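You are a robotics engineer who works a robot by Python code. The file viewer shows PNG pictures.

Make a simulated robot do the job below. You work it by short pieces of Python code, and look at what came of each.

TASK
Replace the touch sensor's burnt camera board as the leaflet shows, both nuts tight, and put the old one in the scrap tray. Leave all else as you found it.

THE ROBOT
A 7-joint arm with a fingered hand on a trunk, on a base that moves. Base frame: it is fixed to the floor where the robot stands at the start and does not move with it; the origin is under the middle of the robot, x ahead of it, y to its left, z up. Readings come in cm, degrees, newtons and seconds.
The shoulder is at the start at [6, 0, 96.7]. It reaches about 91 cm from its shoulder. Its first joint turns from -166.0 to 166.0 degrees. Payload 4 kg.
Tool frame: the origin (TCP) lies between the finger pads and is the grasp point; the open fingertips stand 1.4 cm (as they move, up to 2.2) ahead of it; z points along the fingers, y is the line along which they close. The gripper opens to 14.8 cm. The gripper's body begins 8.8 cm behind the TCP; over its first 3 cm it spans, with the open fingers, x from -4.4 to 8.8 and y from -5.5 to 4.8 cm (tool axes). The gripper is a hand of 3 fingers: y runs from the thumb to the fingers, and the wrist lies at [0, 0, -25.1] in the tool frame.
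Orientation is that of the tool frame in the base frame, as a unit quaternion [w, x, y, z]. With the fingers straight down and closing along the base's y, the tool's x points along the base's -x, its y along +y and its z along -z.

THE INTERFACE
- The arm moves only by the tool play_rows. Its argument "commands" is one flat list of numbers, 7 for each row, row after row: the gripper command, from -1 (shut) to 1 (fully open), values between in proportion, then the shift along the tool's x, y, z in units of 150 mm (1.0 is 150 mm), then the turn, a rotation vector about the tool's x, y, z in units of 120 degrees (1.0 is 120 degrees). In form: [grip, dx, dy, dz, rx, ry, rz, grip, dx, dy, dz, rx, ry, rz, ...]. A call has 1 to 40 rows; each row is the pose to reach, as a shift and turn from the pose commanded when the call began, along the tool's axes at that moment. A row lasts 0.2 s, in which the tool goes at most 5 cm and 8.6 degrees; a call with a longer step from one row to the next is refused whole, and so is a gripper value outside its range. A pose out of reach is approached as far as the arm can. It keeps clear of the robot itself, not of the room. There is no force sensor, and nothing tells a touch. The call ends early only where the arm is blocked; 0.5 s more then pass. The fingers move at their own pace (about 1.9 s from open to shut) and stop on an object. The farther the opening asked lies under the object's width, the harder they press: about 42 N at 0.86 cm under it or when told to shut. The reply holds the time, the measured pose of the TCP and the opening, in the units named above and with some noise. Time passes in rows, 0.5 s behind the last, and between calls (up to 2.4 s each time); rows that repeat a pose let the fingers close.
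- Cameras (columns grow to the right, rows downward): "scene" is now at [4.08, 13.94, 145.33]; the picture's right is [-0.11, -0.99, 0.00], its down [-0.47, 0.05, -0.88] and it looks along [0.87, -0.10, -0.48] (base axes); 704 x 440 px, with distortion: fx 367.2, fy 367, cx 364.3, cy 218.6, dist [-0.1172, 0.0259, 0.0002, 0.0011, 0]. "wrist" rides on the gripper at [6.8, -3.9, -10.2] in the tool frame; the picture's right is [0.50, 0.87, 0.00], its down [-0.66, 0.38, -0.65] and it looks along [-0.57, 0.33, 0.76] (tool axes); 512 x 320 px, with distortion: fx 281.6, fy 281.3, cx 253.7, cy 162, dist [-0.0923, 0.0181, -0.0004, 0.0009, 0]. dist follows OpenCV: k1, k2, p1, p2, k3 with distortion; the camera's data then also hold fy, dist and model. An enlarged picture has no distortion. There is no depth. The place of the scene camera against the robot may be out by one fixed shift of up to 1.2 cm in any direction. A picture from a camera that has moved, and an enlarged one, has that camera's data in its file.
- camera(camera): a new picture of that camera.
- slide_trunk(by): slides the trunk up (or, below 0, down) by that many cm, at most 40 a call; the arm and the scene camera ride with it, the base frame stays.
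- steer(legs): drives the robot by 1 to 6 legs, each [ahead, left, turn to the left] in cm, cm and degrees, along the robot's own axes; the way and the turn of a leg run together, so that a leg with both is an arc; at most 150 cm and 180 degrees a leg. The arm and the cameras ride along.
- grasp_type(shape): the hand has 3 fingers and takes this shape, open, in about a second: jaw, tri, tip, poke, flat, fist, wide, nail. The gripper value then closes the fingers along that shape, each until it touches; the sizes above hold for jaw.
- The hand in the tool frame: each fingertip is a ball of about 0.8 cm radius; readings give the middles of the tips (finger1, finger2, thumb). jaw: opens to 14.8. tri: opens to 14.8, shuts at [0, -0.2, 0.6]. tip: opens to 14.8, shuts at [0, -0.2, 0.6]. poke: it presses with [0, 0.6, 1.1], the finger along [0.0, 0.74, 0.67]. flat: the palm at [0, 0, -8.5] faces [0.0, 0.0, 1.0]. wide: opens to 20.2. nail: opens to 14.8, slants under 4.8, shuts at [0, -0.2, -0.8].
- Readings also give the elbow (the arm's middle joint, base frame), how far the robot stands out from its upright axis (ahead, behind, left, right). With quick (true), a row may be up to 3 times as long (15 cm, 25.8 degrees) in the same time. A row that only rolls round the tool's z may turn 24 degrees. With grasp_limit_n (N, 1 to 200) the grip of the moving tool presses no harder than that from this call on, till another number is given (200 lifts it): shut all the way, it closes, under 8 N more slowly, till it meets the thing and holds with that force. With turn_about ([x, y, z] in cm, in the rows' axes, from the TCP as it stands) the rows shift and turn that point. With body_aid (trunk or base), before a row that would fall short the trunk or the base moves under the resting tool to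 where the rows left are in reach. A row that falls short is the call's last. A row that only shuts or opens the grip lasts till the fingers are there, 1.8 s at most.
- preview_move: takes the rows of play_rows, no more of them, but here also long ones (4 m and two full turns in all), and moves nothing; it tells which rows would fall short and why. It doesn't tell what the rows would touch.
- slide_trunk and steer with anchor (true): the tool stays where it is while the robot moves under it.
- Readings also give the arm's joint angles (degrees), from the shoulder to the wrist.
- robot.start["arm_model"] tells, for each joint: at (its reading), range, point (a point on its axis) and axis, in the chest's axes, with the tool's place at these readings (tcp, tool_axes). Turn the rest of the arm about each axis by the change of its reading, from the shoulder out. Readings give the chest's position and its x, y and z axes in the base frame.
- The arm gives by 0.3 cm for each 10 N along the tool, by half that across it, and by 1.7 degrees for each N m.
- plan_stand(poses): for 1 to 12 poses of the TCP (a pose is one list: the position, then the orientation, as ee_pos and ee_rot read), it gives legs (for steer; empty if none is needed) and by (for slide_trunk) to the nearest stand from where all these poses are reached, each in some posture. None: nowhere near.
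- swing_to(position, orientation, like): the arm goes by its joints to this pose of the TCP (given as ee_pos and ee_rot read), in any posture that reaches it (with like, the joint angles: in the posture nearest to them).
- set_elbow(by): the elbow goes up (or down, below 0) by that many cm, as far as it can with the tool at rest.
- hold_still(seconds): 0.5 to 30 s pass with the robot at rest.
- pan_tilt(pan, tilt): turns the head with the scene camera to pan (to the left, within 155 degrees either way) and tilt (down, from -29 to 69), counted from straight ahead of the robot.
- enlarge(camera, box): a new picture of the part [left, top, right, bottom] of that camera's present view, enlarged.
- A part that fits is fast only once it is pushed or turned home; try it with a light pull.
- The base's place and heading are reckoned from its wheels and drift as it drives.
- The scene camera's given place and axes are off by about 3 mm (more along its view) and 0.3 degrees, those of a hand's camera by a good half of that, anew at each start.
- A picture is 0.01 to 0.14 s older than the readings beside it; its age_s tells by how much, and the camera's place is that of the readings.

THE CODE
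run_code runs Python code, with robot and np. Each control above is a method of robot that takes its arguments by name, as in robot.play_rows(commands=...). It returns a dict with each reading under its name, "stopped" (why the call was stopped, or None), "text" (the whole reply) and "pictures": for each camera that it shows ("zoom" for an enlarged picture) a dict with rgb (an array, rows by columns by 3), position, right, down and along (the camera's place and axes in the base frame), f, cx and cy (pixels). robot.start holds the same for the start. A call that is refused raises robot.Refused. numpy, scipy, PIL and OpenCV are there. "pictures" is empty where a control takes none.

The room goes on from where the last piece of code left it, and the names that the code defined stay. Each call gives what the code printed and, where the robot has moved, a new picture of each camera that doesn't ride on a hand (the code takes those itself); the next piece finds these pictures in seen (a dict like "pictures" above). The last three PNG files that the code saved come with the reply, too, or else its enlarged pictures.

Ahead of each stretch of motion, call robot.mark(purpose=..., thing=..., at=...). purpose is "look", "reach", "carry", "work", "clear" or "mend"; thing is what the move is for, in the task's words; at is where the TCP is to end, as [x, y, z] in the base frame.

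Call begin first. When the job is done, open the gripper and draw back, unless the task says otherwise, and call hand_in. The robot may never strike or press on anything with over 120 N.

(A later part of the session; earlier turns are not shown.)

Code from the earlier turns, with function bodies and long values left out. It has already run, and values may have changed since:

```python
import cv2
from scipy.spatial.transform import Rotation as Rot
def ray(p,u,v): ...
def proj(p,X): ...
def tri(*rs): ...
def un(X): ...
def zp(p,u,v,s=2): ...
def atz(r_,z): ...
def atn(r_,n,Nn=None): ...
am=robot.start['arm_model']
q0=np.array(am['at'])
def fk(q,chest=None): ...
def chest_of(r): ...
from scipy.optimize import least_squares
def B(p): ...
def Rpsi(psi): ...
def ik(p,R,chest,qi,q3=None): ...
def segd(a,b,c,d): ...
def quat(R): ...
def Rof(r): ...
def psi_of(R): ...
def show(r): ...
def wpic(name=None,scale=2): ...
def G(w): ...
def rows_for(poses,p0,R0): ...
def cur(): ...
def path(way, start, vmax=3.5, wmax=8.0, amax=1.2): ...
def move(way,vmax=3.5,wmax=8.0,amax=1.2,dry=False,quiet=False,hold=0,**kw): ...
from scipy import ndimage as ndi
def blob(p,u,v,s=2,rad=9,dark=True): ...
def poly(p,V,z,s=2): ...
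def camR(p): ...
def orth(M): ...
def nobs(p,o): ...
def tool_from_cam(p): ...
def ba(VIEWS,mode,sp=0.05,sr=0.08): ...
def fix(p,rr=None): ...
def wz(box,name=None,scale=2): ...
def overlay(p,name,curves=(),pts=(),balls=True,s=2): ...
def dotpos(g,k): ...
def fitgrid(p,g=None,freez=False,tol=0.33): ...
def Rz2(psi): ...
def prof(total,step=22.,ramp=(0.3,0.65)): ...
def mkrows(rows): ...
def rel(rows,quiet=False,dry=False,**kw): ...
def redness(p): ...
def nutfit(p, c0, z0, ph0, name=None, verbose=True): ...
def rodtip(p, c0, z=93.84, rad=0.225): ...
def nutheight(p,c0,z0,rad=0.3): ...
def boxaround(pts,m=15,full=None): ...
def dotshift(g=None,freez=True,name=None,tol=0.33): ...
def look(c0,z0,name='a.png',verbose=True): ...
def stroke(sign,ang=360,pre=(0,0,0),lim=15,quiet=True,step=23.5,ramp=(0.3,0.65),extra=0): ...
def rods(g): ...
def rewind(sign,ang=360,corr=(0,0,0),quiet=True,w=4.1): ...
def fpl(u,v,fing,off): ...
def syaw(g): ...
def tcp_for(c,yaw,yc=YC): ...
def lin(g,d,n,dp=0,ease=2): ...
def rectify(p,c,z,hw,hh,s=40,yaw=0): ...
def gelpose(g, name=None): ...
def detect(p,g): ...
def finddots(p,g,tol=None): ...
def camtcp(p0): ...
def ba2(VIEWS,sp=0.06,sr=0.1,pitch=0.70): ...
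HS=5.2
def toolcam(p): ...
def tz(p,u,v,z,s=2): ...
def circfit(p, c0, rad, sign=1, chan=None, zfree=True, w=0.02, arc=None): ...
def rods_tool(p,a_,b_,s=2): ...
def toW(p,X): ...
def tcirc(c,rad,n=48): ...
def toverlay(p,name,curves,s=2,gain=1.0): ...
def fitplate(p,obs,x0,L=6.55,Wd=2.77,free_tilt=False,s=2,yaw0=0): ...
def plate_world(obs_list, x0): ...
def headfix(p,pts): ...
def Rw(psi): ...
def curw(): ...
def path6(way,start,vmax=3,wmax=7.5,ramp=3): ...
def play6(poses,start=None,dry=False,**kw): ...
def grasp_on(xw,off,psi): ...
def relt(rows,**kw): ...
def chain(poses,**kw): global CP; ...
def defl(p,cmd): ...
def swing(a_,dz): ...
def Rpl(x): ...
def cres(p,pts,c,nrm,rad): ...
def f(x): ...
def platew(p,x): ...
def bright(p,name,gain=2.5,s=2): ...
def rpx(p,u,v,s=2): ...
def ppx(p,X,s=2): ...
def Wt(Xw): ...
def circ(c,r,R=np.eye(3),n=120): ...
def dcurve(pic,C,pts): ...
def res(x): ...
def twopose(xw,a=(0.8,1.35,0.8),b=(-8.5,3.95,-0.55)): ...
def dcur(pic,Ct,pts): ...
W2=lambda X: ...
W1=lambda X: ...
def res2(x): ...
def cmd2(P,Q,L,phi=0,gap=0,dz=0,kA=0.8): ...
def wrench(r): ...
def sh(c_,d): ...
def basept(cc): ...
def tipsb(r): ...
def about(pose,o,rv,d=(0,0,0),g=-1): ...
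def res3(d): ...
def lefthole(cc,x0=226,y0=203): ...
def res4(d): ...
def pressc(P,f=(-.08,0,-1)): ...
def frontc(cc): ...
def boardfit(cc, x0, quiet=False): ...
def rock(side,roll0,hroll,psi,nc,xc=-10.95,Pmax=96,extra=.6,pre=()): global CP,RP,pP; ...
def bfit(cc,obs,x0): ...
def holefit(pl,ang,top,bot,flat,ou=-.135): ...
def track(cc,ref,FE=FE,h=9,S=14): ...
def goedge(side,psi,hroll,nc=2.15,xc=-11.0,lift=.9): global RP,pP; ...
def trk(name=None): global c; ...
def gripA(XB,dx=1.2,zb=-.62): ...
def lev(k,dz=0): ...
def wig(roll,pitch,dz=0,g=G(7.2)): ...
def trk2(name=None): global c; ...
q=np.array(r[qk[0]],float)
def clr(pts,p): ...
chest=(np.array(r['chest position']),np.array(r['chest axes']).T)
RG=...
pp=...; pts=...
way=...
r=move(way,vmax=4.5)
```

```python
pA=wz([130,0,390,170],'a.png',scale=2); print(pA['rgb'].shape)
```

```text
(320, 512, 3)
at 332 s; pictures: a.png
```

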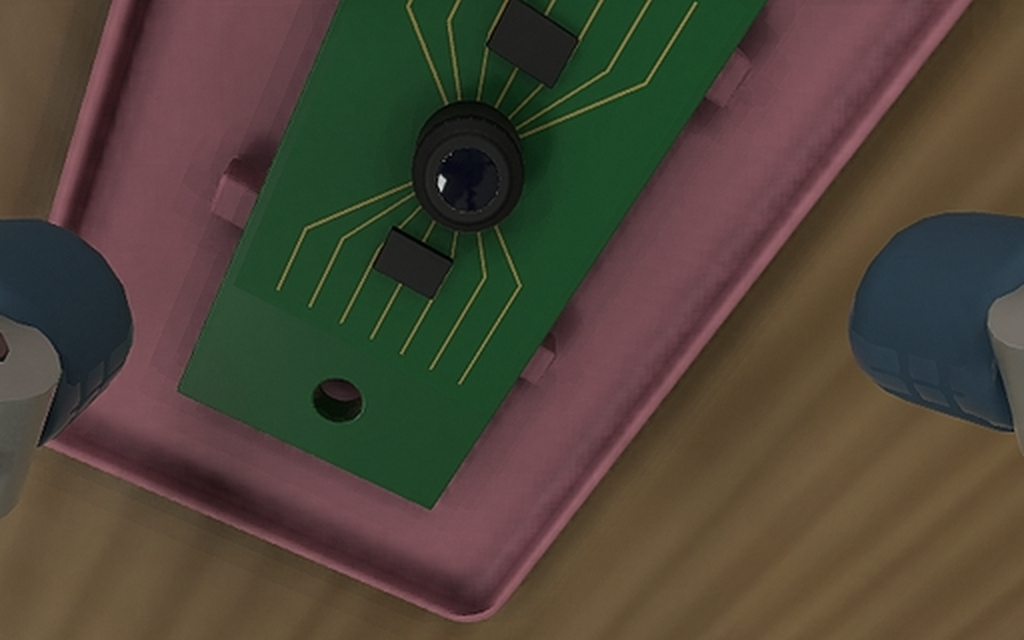

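```python
def rectc(x,L=6.58,Wd=2.78,z=0):
    R=Rot.from_euler('xyz',[x[4],x[5],x[3]],degrees=True).as_matrix()
    c=np.array([[L,Wd,z],[-L,Wd,z],[-L,-Wd,z],[L,-Wd,z],[L,Wd,z]]); pts=np.concatenate([np.linspace(a,b,30) for a,b in zip(c[:-1],c[1:])])
    return pts@R.T+x[:3]
def fitboard(p,obs,edges,x0,free_tilt=False,L=6.58,Wd=2.78):
    q=toolcam(p); loc=np.array([[HS,0,0] if k=='hL' else [-HS,0,0] if k=='hR' else [k[0]*L,k[1]*Wd,0] for k in obs],float); ob=np.array(list(obs.values()),float)
    def f(x):
        R=Rot.from_euler('xyz',[x[4],x[5],x[3]],degrees=True).as_matrix()
        e=list((ppx(p,loc@R.T+x[:3])-ob).ravel())
        for sy,px in edges:
            C=np.array([[t,sy*Wd,0] for t in np.linspace(-L,L,20)])@R.T+x[:3]; e+=dcur(p,C,[px])
        return np.r_[e,x[4:]*(0.05 if free_tilt else 100)]
    s=least_squares(f,np.r_[x0,0,0]); print('board',s.x.round(2),'res',s.fun[:-2].round(1)); return s.x
xb=fitboard(pA,{(-1,-1):(179,391),(-1,1):(433,509),'hR':(339,400)},[(-1,(345,0)),(1,(766,0)),(1,(563,305))],[2,-1,7.5,0])
XN=platew(pA,xb)
Rb_=Rot.from_euler('xyz',[xb[4],xb[5],xb[3]],degrees=True).as_matrix()
toverlay(pA,'a.png',[rectc(xb),rectc(xb,z=.9),circ(xb[:3]+Rb_@[-HS,0,0],.49),circ(xb[:3],.95),circ(xb[:3]-[0,0,1.15],.8)],gain=1.5)
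for nm,px in dict(ribFR_top=(220,190),ribBR=(552,355),ribBL=(745,65)).items(): print(nm,toW(pA,tz(pA,*px,xb[2]+.9)))
for zr in (83.5,84,84.5):
    print(zr,[un(atz(zp(pA,*px),zr)).round(2).tolist() for px in [(112,0),(52,215),(50,440),(430,608),(540,560),(965,0)]])
```

```text
board [ 1.91 -1.49  7.5  -0.04  0.   -0.  ] res [ 0.7  0.3 -1.6 -0.9  0.3  0.1  0.7  0.2 -1.7]
centre [31.93 62.05 84.39] roll,pitch,yaw [-0.15  0.08 -0.32] hL [26.73 62.08 84.39] hR [37.13 62.02 84.38]
ribFR_top [34.83 58.55 83.49]
ribBR [34.61 65.42 83.47]
ribBL [28.58 65.43 83.48]
83.5 [[32.87, 56.04, 83.5], [36.77, 56.06, 83.5], [41.55, 57.2, 83.5], [41.73, 66.4, 83.5], [39.14, 67.95, 83.5], [26.1, 67.9, 83.5]]
84 [[32.71, 56.14, 84.0], [36.51, 56.15, 84.0], [41.16, 57.27, 84.0], [41.33, 66.22, 84.0], [38.82, 67.73, 84.0], [26.13, 67.67, 84.0]]
84.5 [[32.56, 56.23, 84.5], [36.25, 56.25, 84.5], [40.77, 57.34, 84.5], [40.94, 66.04, 84.5], [38.5, 67.5, 84.5], [26.15, 67.45, 84.5]]
at 332 s; pictures: a.png
```

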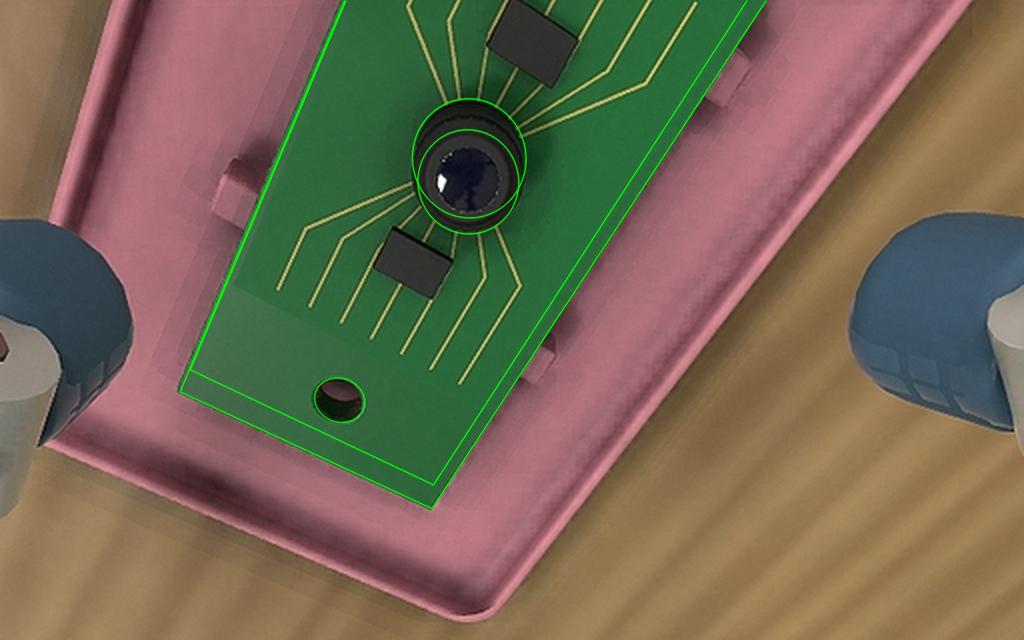

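```python
import linecache,re
for nm,pxs in dict(FR=[(222,171),(211,212),(255,196),(243,228)],BR=[(556,352),(535,387),(540,345),(522,376)],BL=[(752,70),(723,108),(738,48),(706,96)]).items(): print(nm,[ (toW(pA,tz(pA,*px,xb[2]+.9))-XN[:3]).round(2).tolist() for px in pxs])
ks=sorted([k for k in linecache.cache if k.startswith('code')],key=lambda k:int(k[4:]) if k[4:].isdigit() else 0)
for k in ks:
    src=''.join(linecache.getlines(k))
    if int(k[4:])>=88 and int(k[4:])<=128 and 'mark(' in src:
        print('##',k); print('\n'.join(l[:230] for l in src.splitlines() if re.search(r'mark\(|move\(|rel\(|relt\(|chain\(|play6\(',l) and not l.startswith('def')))
```

```text
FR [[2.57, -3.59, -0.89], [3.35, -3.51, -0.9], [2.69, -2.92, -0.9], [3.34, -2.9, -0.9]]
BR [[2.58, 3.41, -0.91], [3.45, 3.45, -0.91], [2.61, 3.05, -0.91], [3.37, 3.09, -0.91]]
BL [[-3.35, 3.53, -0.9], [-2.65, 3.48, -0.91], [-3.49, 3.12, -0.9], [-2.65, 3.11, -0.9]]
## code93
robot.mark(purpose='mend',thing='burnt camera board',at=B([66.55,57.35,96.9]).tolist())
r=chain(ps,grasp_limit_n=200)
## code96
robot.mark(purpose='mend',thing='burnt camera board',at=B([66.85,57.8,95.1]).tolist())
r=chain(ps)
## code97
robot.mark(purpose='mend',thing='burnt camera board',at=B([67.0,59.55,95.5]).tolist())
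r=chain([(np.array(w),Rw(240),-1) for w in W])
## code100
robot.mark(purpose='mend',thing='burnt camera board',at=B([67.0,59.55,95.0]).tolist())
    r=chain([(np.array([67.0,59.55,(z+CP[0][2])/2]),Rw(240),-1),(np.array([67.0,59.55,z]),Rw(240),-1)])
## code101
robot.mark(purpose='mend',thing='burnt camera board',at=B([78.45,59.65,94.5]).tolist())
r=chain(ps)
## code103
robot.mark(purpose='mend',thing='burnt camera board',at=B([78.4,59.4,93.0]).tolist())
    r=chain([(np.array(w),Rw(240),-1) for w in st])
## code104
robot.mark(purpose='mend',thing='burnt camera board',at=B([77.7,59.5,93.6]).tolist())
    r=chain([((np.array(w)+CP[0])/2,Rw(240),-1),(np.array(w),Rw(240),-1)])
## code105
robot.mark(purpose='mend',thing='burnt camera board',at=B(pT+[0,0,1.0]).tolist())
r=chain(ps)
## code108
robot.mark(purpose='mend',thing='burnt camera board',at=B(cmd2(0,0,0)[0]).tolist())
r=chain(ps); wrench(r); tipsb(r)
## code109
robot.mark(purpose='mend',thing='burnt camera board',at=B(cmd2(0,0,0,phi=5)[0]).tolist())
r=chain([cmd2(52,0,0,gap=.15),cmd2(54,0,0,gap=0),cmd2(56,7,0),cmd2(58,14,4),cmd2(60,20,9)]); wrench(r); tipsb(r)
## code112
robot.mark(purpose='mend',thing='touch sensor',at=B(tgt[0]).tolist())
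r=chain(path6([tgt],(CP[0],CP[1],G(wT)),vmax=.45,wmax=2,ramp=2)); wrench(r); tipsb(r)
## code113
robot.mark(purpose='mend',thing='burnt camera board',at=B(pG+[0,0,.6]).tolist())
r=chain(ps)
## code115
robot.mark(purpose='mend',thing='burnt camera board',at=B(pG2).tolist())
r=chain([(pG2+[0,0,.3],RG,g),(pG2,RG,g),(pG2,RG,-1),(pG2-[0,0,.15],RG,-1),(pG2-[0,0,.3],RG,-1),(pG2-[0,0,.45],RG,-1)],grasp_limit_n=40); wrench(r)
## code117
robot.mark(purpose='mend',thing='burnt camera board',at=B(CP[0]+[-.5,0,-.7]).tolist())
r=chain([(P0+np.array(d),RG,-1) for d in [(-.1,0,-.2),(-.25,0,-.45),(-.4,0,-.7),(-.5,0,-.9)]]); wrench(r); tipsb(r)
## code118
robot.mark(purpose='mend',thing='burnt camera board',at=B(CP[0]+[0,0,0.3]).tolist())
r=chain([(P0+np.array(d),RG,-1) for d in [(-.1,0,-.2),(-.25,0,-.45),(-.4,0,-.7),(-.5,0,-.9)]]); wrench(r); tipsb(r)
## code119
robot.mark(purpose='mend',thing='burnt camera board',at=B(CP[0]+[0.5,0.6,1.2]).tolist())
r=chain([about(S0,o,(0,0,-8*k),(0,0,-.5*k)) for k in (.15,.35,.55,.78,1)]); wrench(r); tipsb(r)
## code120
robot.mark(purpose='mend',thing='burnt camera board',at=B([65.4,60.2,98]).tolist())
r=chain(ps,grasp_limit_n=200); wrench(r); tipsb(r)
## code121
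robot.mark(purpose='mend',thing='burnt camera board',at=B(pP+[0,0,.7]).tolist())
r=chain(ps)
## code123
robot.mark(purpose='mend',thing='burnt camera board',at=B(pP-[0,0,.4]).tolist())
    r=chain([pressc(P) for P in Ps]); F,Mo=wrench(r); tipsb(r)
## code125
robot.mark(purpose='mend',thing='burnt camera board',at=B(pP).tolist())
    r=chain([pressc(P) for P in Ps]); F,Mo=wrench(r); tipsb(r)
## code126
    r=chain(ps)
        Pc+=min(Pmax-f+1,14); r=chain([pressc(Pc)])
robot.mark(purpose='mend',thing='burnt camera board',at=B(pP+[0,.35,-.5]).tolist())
at 332 s; pictures: none, as the robot has not moved
```

```python
ax=np.array([np.cos(np.radians(XN[5])),np.sin(np.radians(XN[5]))])
T=XN[:2]-3.25*ax; psN=210+XN[5]
robot.mark(purpose='reach',thing='new camera board',at=list(map(float,B([*T,84.45]))))
r=move([(T[0]+.6,T[1]+.15,88.2,psN-2,G(7.9)),(*T,86.5,psN,G(7.7))],vmax=2.2,wmax=7.5,amax=1.0)
pB=wz([0,0,512,320],'w.png',scale=2)
```

```text
t 333.5 tcp [28.51 62.02 86.41] psi 209.76 tilt [0.08 0.08] w 7.8 q [-16.0, 71.5, 27.4, 46.7, -28.4, 66.7, 8.0] tips [[4.11, 2.33, 0.65], [-4.11, 2.35, 0.59], [-0.03, -4.64, 0.6]] chestz 113.68
at 334 s; pictures: scene, w.png
```

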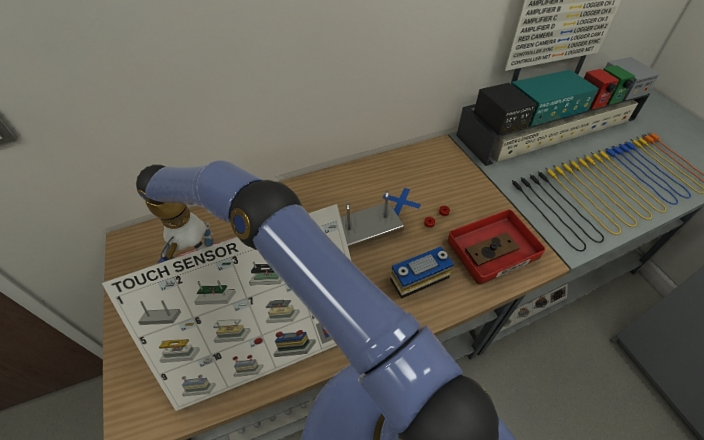

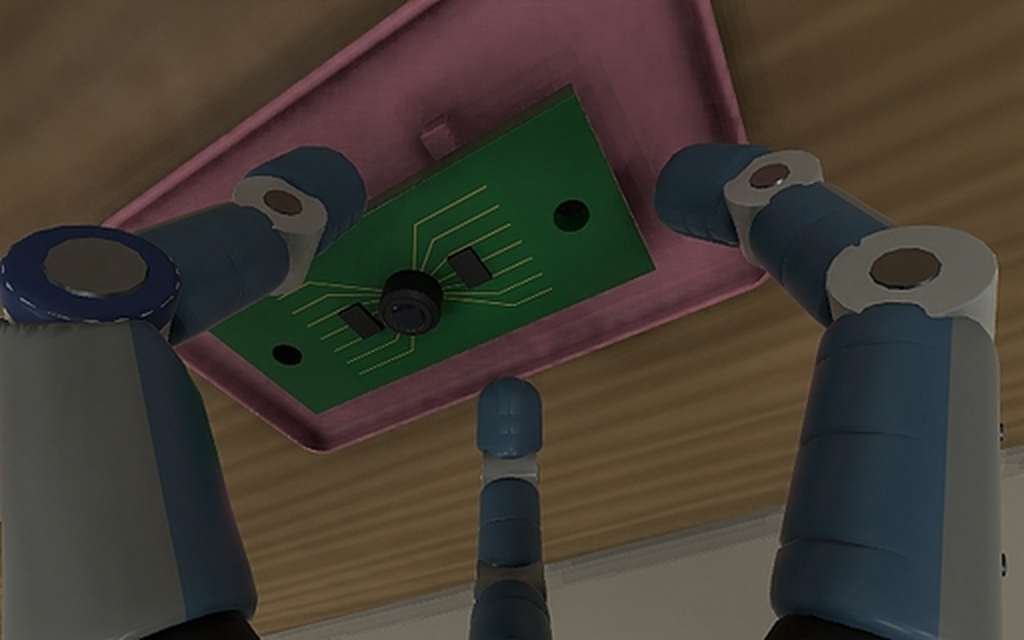

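```python
xb=fitplate(pB,{(1,-1):(571,85),(1,1):(654,268),(-1,1):(316,413),'hL':(572,216),'hR':(287,355)},[-3,-1.6,2],L=6.58,Wd=2.78,free_tilt=True,yaw0=30)
XN2=platew(pB,xb)
Rb_=Rot.from_euler('xyz',[xb[4],xb[5],xb[3]],degrees=True).as_matrix()
print('tips in board frame',[(Rb_.T@(t-xb[:3])).round(2).tolist() for t in pB['tips']],'tcp',(Rb_.T@(-xb[:3])).round(2))
toverlay(pB,'a.png',[rectc(xb),rectc(xb,z=.9),circ(xb[:3]+Rb_@[-HS,0,0],.49,Rb_),circ(xb[:3]+Rb_@[HS,0,0],.49,Rb_)],gain=1.8)
```

```text
plate [-2.68 -1.81  1.84 29.53 -0.65  0.76] res [ 0.02  1.4   1.48 -0.1  -0.05  0.47 -1.07 -1.44 -0.35 -0.56]
centre [31.74 61.78 84.57] roll,pitch,yaw [0.68 0.75 0.23] hL [26.54 61.75 84.64] hR [36.94 61.8  84.5 ]
tips in board frame [[7.97, 0.27, -1.08], [0.82, 4.34, -1.19], [0.93, -3.75, -1.27]] tcp [ 3.25  0.27 -1.8 ]
at 334 s; pictures: a.png
```

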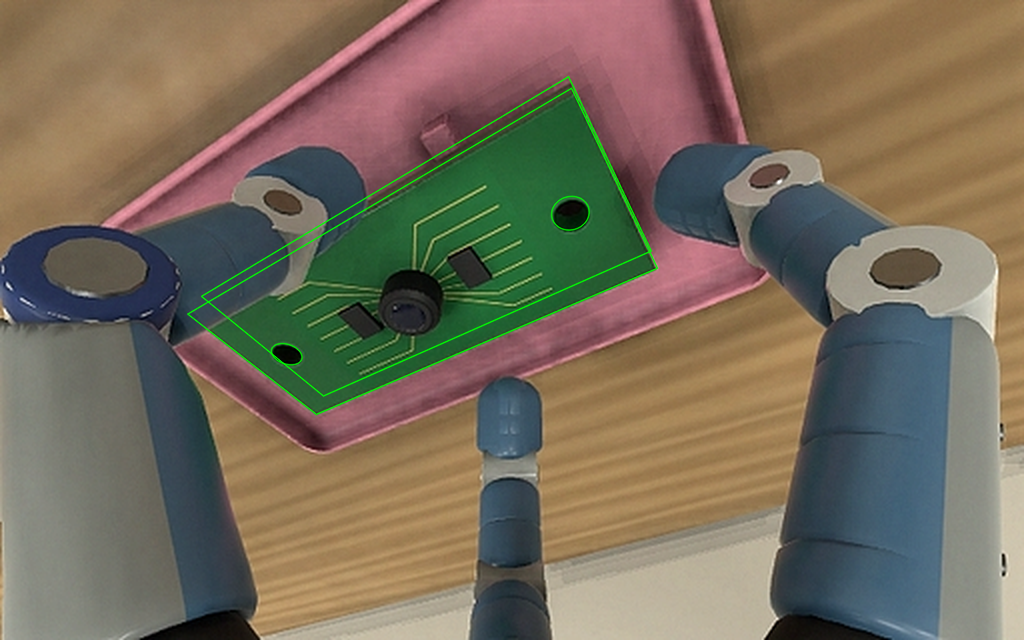

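```python
pL=wz([230,25,370,145]); bright(pL,'a.png',2.2)
pR=wz([90,130,220,225]); bright(pR,'b.png',2.2)
```

```text
at 334 s; pictures: a.png, b.png
```

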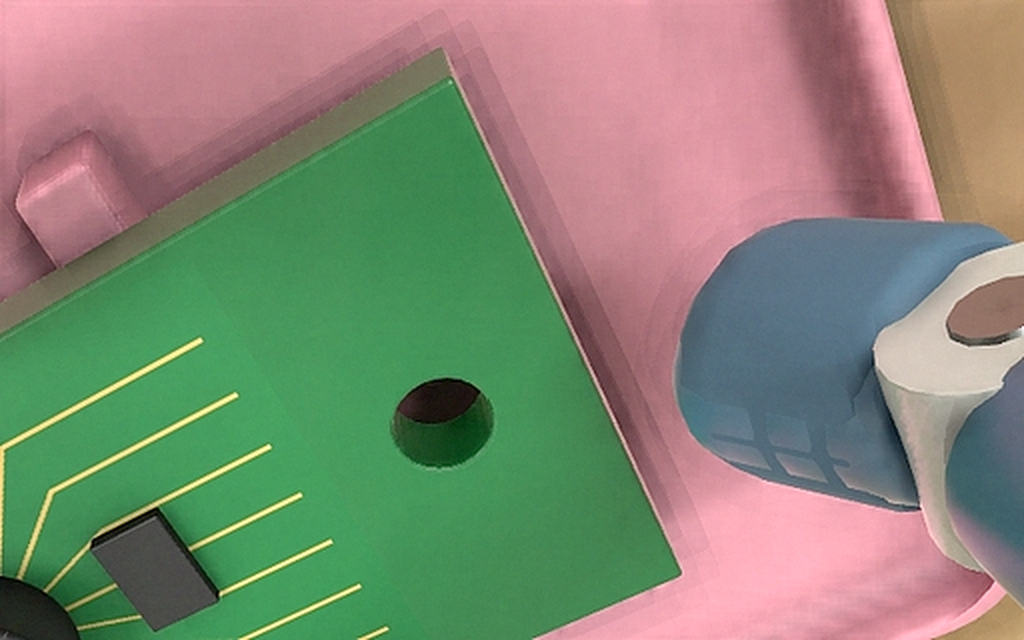

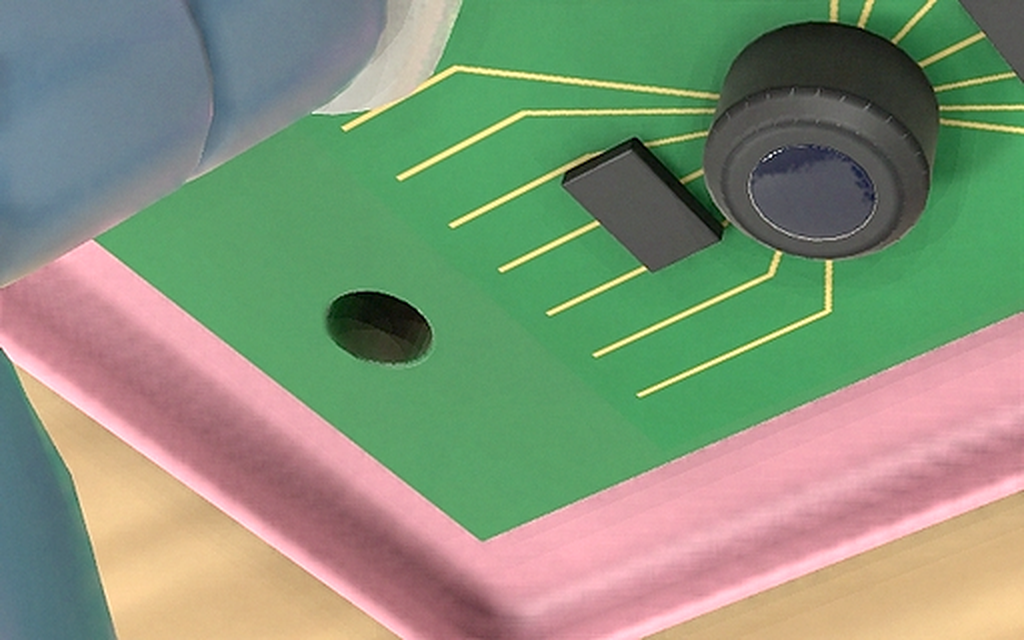

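```python
def fitmulti(obs,x0,tiltw=.05,L=6.58,Wd=2.78,freeW=False,quiet=False):
    def f(x):
        R=Rot.from_euler('xyz',[x[4],x[5],x[3]],degrees=True).as_matrix(); e=[]; L_,W_=(x[6],x[7]) if freeW else (L,Wd)
        for p,k,px in obs:
            sc=p['f']/281.
            if k in('eF','eB'):
                C=np.array([[t,(-1 if k=='eF' else 1)*W_,0] for t in np.linspace(-L,L,12)])@R.T+x[:3]; e+=[d/sc for d in dcur(p,C,[px])]; continue
            X=[HS,0,0] if k=='hL' else [-HS,0,0] if k=='hR' else [k[0]*L_,k[1]*W_,0] if len(k)==2 else k
            e+=list((ppx(p,R@np.array(X,float)+x[:3])[0]-px)/sc)
        return np.r_[e,x[4:6]*tiltw]
    s=least_squares(f,np.r_[x0,[L,Wd]] if freeW else x0)
    if not quiet: print('fit',s.x.round(2),'res',s.fun[:-2].round(2))
    return s.x
ob=[(pL,(1,-1),(451,76)),(pL,(1,1),(680,575)),(pL,'hL',(442,423)),(pR,'hR',(379,329)),(pR,(-1,1),(484,542)),(pL,'eF',(0,341)),(pR,'eB',(1020,313))]
x1=fitmulti(ob,xb); x2=fitmulti(ob,xb,freeW=True); x3=fitmulti(ob,xb,tiltw=10)
for x in (x1,x2,x3):
    Rb_=Rot.from_euler('xyz',[x[4],x[5],x[3]],degrees=True).as_matrix(); platew(pL,x[:6])
    print('tcp',(Rb_.T@(-x[:3])).round(2),[ (t,ppx(pL,Rb_@[6.58,-2.78,t]+x[:3])[0].round(0).tolist()) for t in (0,.6,.75,.9)])
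```

```text
fit [-2.78 -1.7   1.94 30.09 -0.06 -0.11] res [-0.15  0.92  0.5  -0.41  0.26  0.16  0.43  0.13 -0.35  0.24  1.06  0.25]
fit [-2.79 -1.69  1.95 30.16  0.21 -0.21  6.58  2.79] res [-0.07  0.88  0.35 -0.39  0.3   0.24  0.37  0.18 -0.2   0.23  1.16  0.24]
fit [-2.78 -1.7   1.93 30.06  0.   -0.01] res [-0.25  0.89  0.65 -0.31  0.23  0.26  0.39  0.11 -0.28  0.1   1.11  0.24]
centre [31.77 61.93 84.47] roll,pitch,yaw [ 0.09 -0.12 -0.33] hL [26.57 61.96 84.46] hR [36.97 61.9  84.48]
tcp [ 3.26  0.07 -1.94] [(0, [451.0, 78.0]), (0.6, [443.0, 56.0]), (0.75, [442.0, 50.0]), (0.9, [440.0, 45.0])]
centre [31.77 61.93 84.46] roll,pitch,yaw [-0.18 -0.22 -0.4 ] hL [26.57 61.97 84.44] hR [36.97 61.9  84.48]
tcp [ 3.26  0.05 -1.96] [(0, [451.0, 80.0]), (0.6, [444.0, 57.0]), (0.75, [442.0, 51.0]), (0.9, [440.0, 46.0])]
centre [31.77 61.92 84.48] roll,pitch,yaw [ 0.03 -0.02 -0.3 ] hL [26.57 61.95 84.48] hR [36.97 61.89 84.49]
tcp [ 3.26  0.08 -1.93] [(0, [450.0, 78.0]), (0.6, [443.0, 56.0]), (0.75, [442.0, 50.0]), (0.9, [440.0, 45.0])]
at 334 s; pictures: none, as the robot has not moved
```

```python
g=G(7.7)
r=rel([(g,0,-.02,-.45,0),(g,0,-.05,-1.2,0),(g,0,-.07,-1.72,0),(g,0,-.07,-1.88,0)]+[(-1,0,-.07,-1.88,0)]*3,grasp_limit_n=15)
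pC=wz([0,0,512,320]); bright(pC,'w.png',1.8)
```

```text
t 336.0 tcp [28.56 62.08 84.45] psi 209.76 tilt [0. 0.] w 6.12 q [-16.2, 73.3, 26.9, 46.4, -28.6, 65.0, 8.0] tips [[3.38, 1.78, 0.52], [-3.25, 2.04, 0.53], [0.03, -3.76, 0.6]] chestz 113.68
at 336 s; pictures: scene, w.png
```

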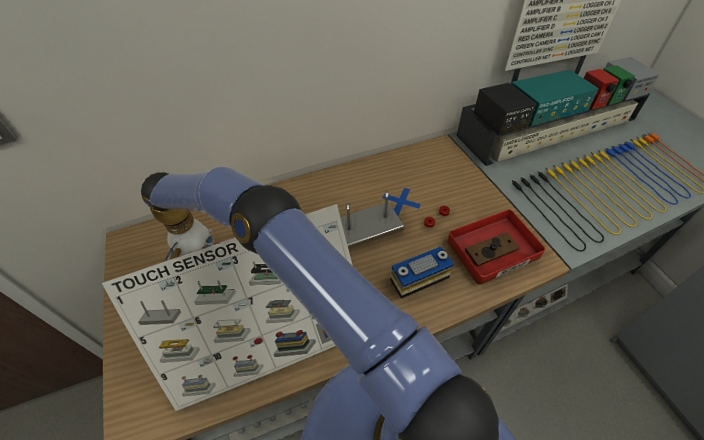

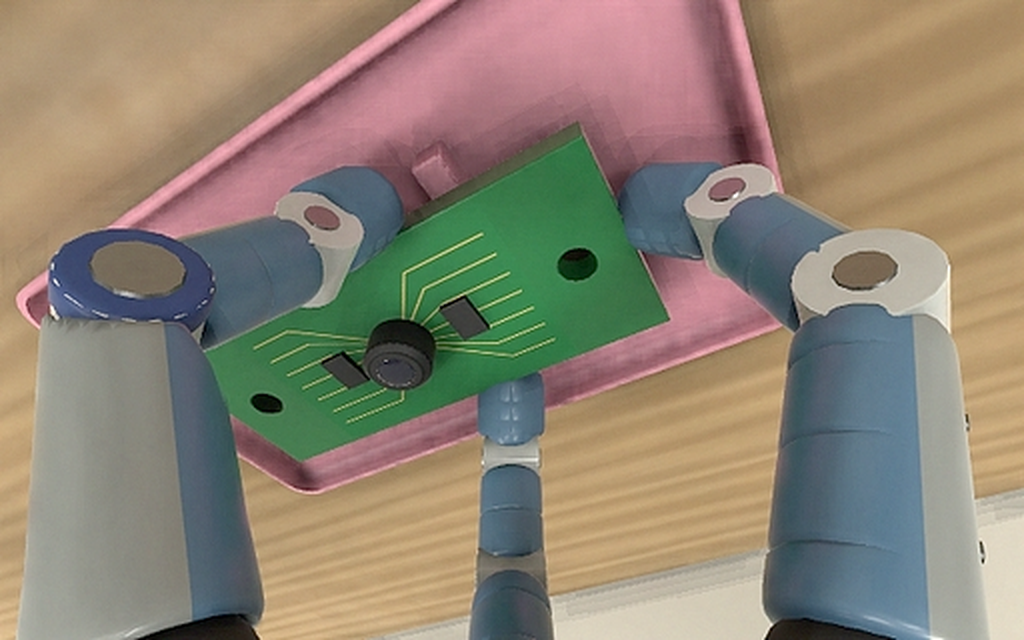

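```python
def edgefit(pics,x0,tiltw=.02,verbose=True):
    # refine the board pose on the green outline: corners' edges and both holes
    def green(p):
        a=p['rgb'].astype(float)+8; return ndi.gaussian_filter((a[...,1]-.5*(a[...,0]+a[...,2]))/a.sum(2)*3,.7)
    x=np.array(x0[:6],float); Gs=[green(p) for p in pics]
    segs=[(np.c_[np.full(14,6.58),np.linspace(-2.6,2.6,14),np.zeros(14)],np.tile([1,0,0],(14,1))),(np.c_[np.full(14,-6.58),np.linspace(-2.6,2.6,14),np.zeros(14)],np.tile([-1,0,0],(14,1)))]
    for sy in(-1,1): segs.append((np.c_[np.linspace(-6.4,6.4,30),np.full(30,sy*2.78),np.zeros(30)],np.tile([0,sy,0],(30,1))))
    X=np.concatenate([s[0] for s in segs]); N=np.concatenate([s[1] for s in segs]).astype(float)
    for it,rng in enumerate((.35,.2,.12)):
        R=Rot.from_euler('xyz',[x[4],x[5],x[3]],degrees=True).as_matrix(); obs=[]
        for p,g in zip(pics,Gs):
            ts=np.linspace(-rng,rng,41)
            for a,nv in zip(X,N):
                px=proj(toolcam(p),(a+ts[:,None]*nv)@R.T+x[:3])
                if px.min()<2 or px[:,0].max()>g.shape[1]-3 or px[:,1].max()>g.shape[0]-3: continue
                v=ndi.map_coordinates(g,px.T[::-1],order=1)
                if v[:4].mean()<.35 or v[-4:].mean()>.2: continue
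                th=(v[:4].mean()+v[-4:].mean())/2; i=np.argmax(v<th); k=(v[i-1]-th)/(v[i-1]-v[i]); e=px[i-1]+k*(px[i]-px[i-1])
                obs.append((ray(toolcam(p),*e),a,nv))
        O=np.array([o[0][0] for o in obs]);D=np.array([o[0][1] for o in obs]);A=np.array([o[1] for o in obs]);NV=np.array([o[2] for o in obs])
        def f(x):
            R=Rot.from_euler('xyz',[x[4],x[5],x[3]],degrees=True).as_matrix(); o=(O-x[:3])@R; d=D@R; Y=o-d*(o[:,2]/d[:,2])[:,None]
            return np.r_[((Y-A)*NV).sum(1),x[4:]*tiltw*.1]
        s=least_squares(f,x,loss='soft_l1',f_scale=.02); x=s.x
    if verbose: print('edges',len(obs),'rms %.3f'%np.sqrt(np.median(s.fun**2)),'x',x.round(2))
    return x
def Rx_(x): return Rot.from_euler('xyz',[x[4],x[5],x[3]],degrees=True).as_matrix()
def boardnow(x0,name='a.png'):
    a=wz([200,50,360,190]); b=wz([90,120,250,245]); x=edgefit([a,b],x0); R=Rx_(x)
    print(' tips in board',[(R.T@(t-x[:3])).round(2).tolist() for t in a['tips']]); platew(a,x)
    if name:
        for p,nm in((a,'a.png'),(b,'b.png')): toverlay(p,nm,[rectc(x),circ(x[:3]+R@[-HS,0,0],.49,R),circ(x[:3]+R@[HS,0,0],.49,R)],gain=1.8)
    return x,a,b
x0=fitplate(pC,{(1,-1):(581,136),(1,1):(668,320),(-1,1):(301,461),'hL':(577,264),'hR':(267,403)},[-3,-1.6,0],L=6.58,Wd=2.78,free_tilt=True,yaw0=30)
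xg,a_,b_=boardnow(x0)
```

```text
plate [-2.98 -1.65  0.02 30.29 -0.16  0.33] res [ 0.05  0.04  0.29 -0.25 -0.34  0.07 -0.31  0.21  0.29 -0.09]
edges 63 rms 0.002 x [-2.93 -1.66 -0.05 30.32 -0.5   0.38]
 tips in board [[7.18, -0.22, 0.61], [1.59, 3.35, 0.62], [1.49, -3.31, 0.63]]
centre [31.92 62.09 84.5 ] roll,pitch,yaw [ 0.49  0.38 -0.64] hL [26.72 62.15 84.53] hR [37.12 62.03 84.46]
at 336 s; pictures: a.png, b.png
```

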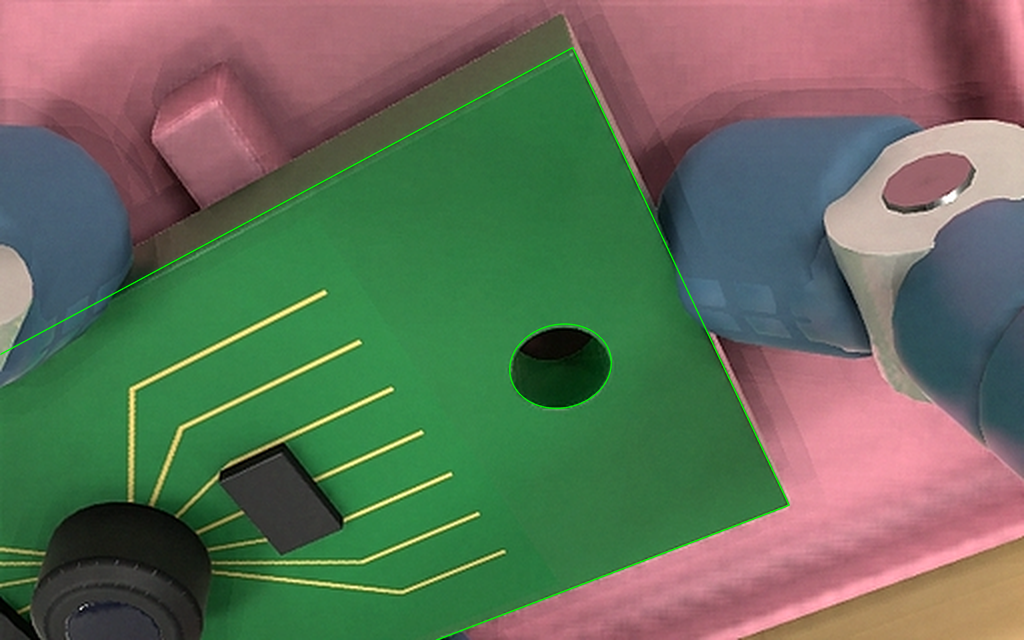

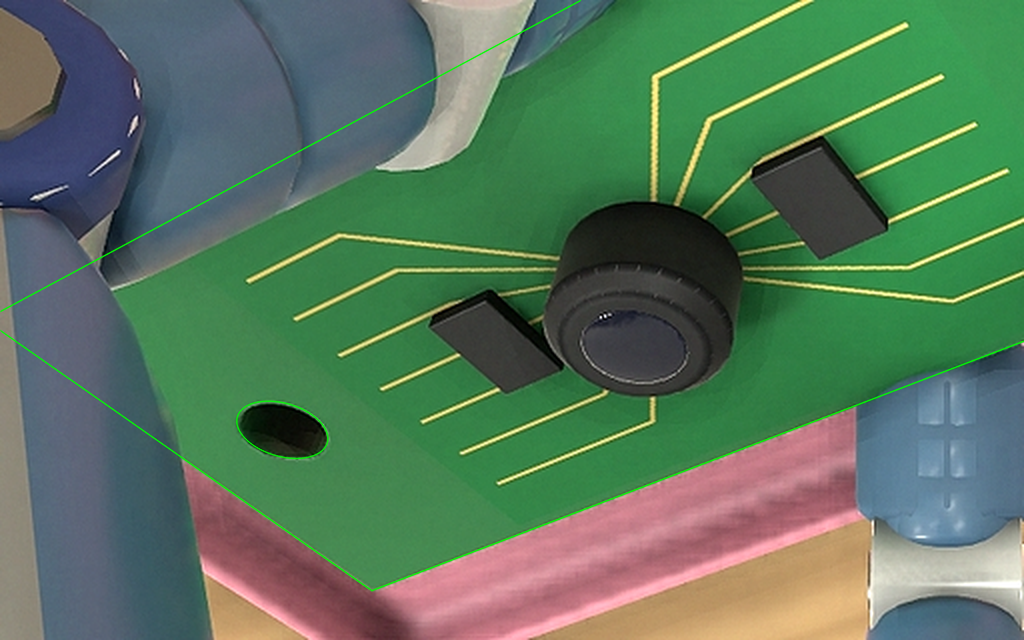

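```python
robot.mark(purpose='carry',thing='new camera board',at=list(map(float,B([67.45,57.95,86.0]))))
r=rel([(-1,0,0,.2,0),(-1,0,0,.7,0),(-1,0,0,1.5,0),(-1,0,0,2.4,0),(-1,0,0,3.0,0)])
pD=wz([0,0,512,320]); bright(pD,'w.png',1.8)
xg2,a_,b_=boardnow(xg,name=None)
M=np.zeros((640,1024),np.uint8)
for poly in ([(0,640),(0,230),(130,225),(280,195),(300,165),(390,160),(410,215),(585,115),(625,165),(780,155),(850,220),(960,230),(1000,640),(755,640),(780,330),(690,270),(675,325),(550,375),(555,640),(470,640),(475,405),(300,468),(235,425),(270,640)],): cv2.fillPoly(M,[np.array(poly,np.int32)],1)
M[0]=M[-1]=1; M[:,0]=M[:,-1]=1
DT=ndi.distance_transform_edt(M==0)
TF=np.array([70.8-3.37,57.93+.03,95.5]); res=[]
for du in np.arange(-12,4,1.):
  for dn in np.arange(-8,10,1.):
    for dz in (.5,1.5,3,4.5):
        T_=TF+[du,dn,dz]; X=(np.array([[65.6,58,94],[76,57.85,94]])-T_)@Rw(209.4); px=ppx(pD,X).round().astype(int)
        if (px<0).any() or (px[:,0]>1023).any() or (px[:,1]>639).any(): continue
        m=DT[px[:,1],px[:,0]].min()
        if m>18: res.append((round(float(np.linalg.norm([du,dn,dz])),1),du,dn,dz,round(m),px.tolist()))
for x in sorted(res)[:25]: print(x)
```

```text
t 337.5 tcp [28.63 62.11 87.42] psi 209.76 tilt [-0.08  0.08] w 6.13 q [-15.9, 70.2, 27.2, 47.4, -27.8, 67.2, 7.9] tips [[3.17, 1.78, 0.54], [-3.33, 1.91, 0.47], [0.03, -3.76, 0.6]] chestz 113.67  
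edges 55 rms 0.003 x [-2.96 -1.71 -0.03 30.45 -0.49  1.09]
 tips in board [[7.04, -0.1, 0.71], [1.5, 3.31, 0.56], [1.52, -3.29, 0.64]]
centre [32.04 62.09 87.45] roll,pitch,yaw [ 0.5   1.16 -0.72] hL [26.85 62.16 87.56] hR [37.24 62.03 87.35]
(7.0, np.float64(0.0), np.float64(-7.0), 0.5, 32, [[658, 374], [415, 461]])
(7.1, np.float64(-1.0), np.float64(-7.0), 0.5, 32, [[631, 384], [396, 468]])
(7.1, np.float64(1.0), np.float64(-7.0), 0.5, 31, [[686, 364], [435, 453]])
(7.3, np.float64(-2.0), np.float64(-7.0), 0.5, 32, [[605, 394], [378, 474]])
(7.3, np.float64(2.0), np.float64(-7.0), 0.5, 19, [[715, 353], [455, 446]])
(7.6, np.float64(-3.0), np.float64(-7.0), 0.5, 28, [[579, 403], [360, 481]])
(8.0, np.float64(0.0), np.float64(-8.0), 0.5, 43, [[667, 391], [430, 472]])
(8.1, np.float64(-3.0), np.float64(6.0), 4.5, 23, [[366, 34], [133, 201]])
(8.1, np.float64(-1.0), np.float64(-8.0), 0.5, 48, [[641, 400], [411, 479]])
(8.1, np.float64(0.0), np.float64(-8.0), 1.5, 29, [[661, 370], [432, 452]])
(8.1, np.float64(1.0), np.float64(-8.0), 0.5, 25, [[695, 381], [449, 465]])
(8.2, np.float64(-1.0), np.float64(-8.0), 1.5, 30, [[636, 380], [414, 459]])
(8.2, np.float64(1.0), np.float64(-8.0), 1.5, 23, [[687, 361], [451, 445]])
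(8.3, np.float64(-2.0), np.float64(-8.0), 0.5, 47, [[615, 409], [393, 485]])
(8.4, np.float64(-2.0), np.float64(-8.0), 1.5, 30, [[611, 389], [396, 466]])
(8.6, np.float64(-3.0), np.float64(-8.0), 0.5, 40, [[591, 418], [375, 492]])
(8.7, np.float64(-3.0), np.float64(-8.0), 1.5, 30, [[588, 398], [379, 472]])
(9.2, np.float64(-4.0), np.float64(7.0), 4.5, 19, [[314, 19], [88, 192]])
(9.7, np.float64(-5.0), np.float64(7.0), 4.5, 22, [[288, 40], [71, 205]])
(11.0, np.float64(-6.0), np.float64(8.0), 4.5, 26, [[236, 26], [26, 196]])
(12.9, np.float64(-10.0), np.float64(-8.0), 1.5, 21, [[442, 451], [271, 512]])
at 337 s; pictures: scene, w.png
```

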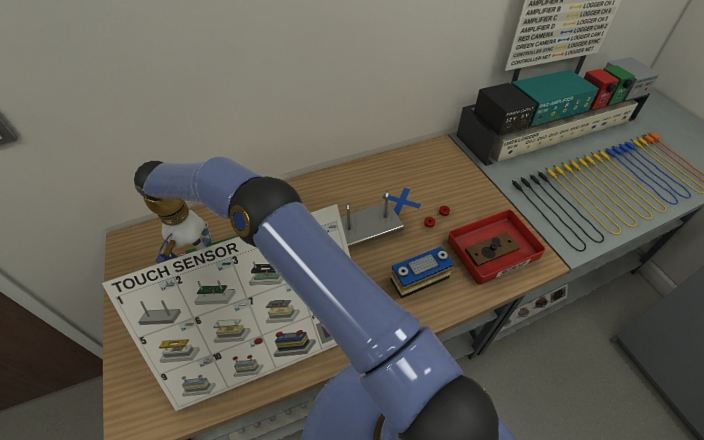

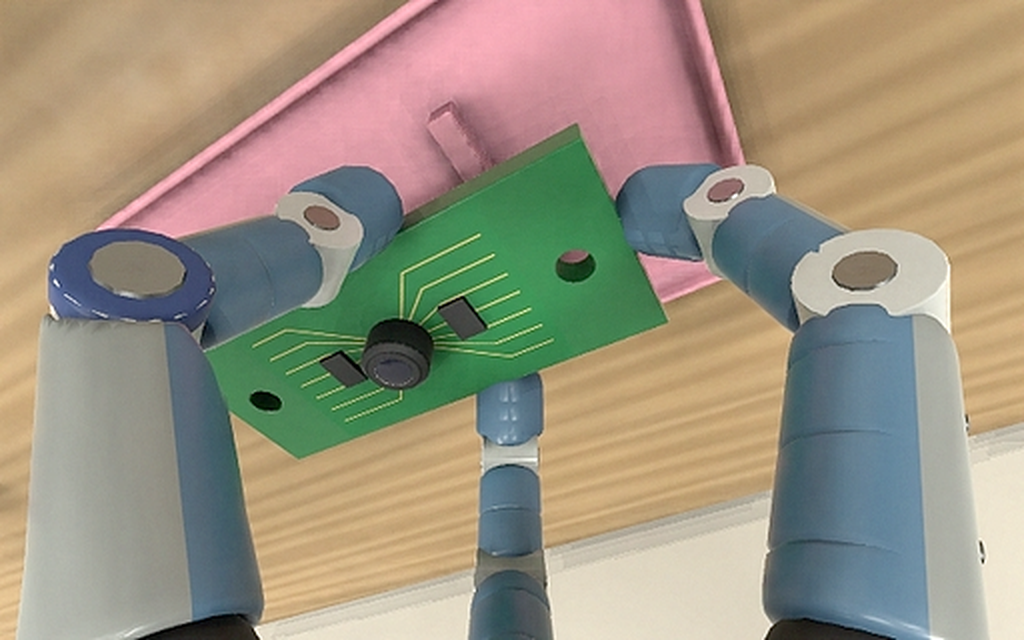

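```python
r=move([(31,62.4,91.5,209.8,-1),(40,63,96.5,210,-1),(52,64,99.7,210,-1),(63.7,64.0,99.8,210,-1)],vmax=3.6)
pE=wz([0,0,512,320]); bright(pE,'w.png',1.6)
xg3,a_,b_=boardnow(xg2,name=None)
```

```text
t 340.7 tcp [63.74 63.9  99.93] psi 209.75 tilt [0.08 0.25] w 6.08 q [22.7, 51.2, 31.2, 63.9, -25.4, 71.0, -22.6] tips [[3.17, 1.78, 0.54], [-3.33, 1.91, 0.47], [0.03, -3.76, 0.6]] chestz 113.69  
edges 59 rms 0.007 x [-2.9  -1.9  -0.02 30.02 -4.84  1.45]
 tips in board [[7.08, 0.09, 0.75], [1.52, 3.46, 0.83], [1.59, -3.12, 0.4]]
centre [67.19 63.68 99.96] roll,pitch,yaw [ 5.    1.36 -0.29] hL [ 62.    63.71 100.08] hR [72.39 63.66 99.84]
at 341 s; pictures: scene, w.png
```

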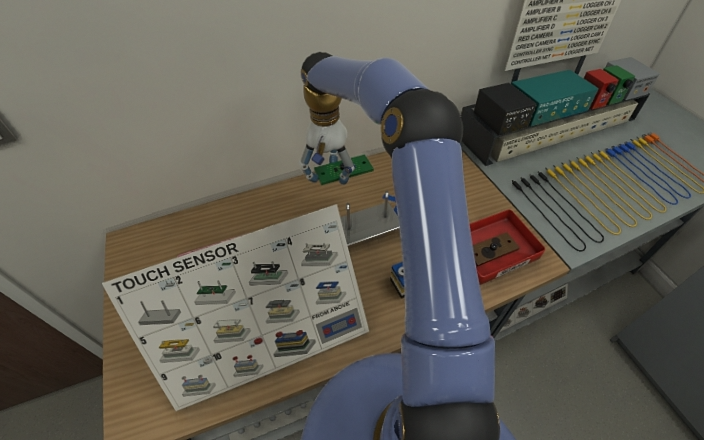

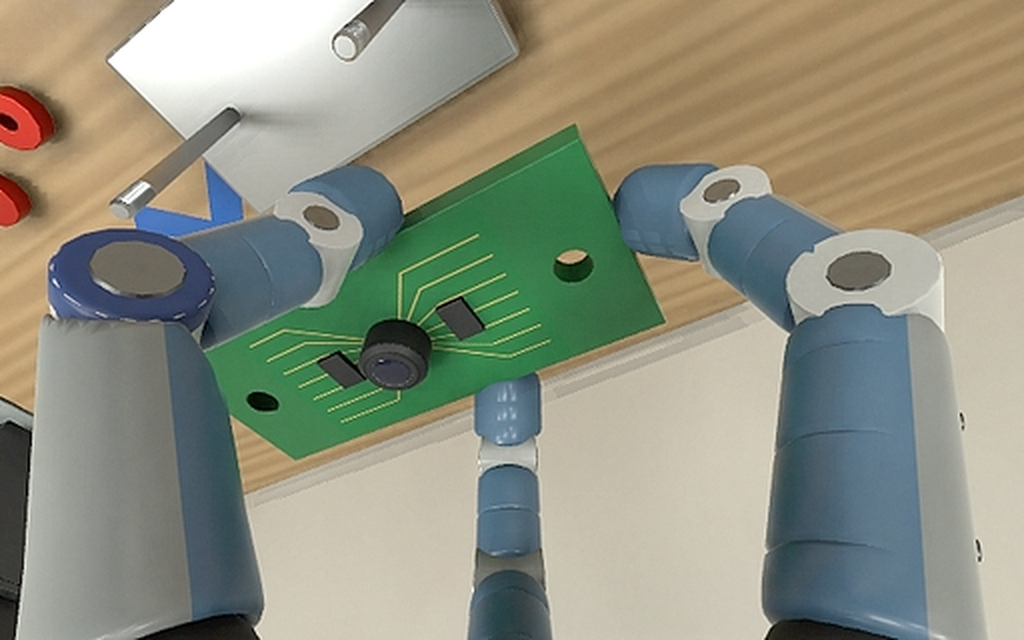

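```python
pEL=wz([230,50,360,175]); bright(pEL,'a.png',1.6)
pER=wz([105,155,215,240]); bright(pER,'b.png',1.6)
pEr=wz([40,0,220,125]); bright(pEr,'c.png',1.3)
```

```text
at 341 s; pictures: a.png, b.png, c.png
```

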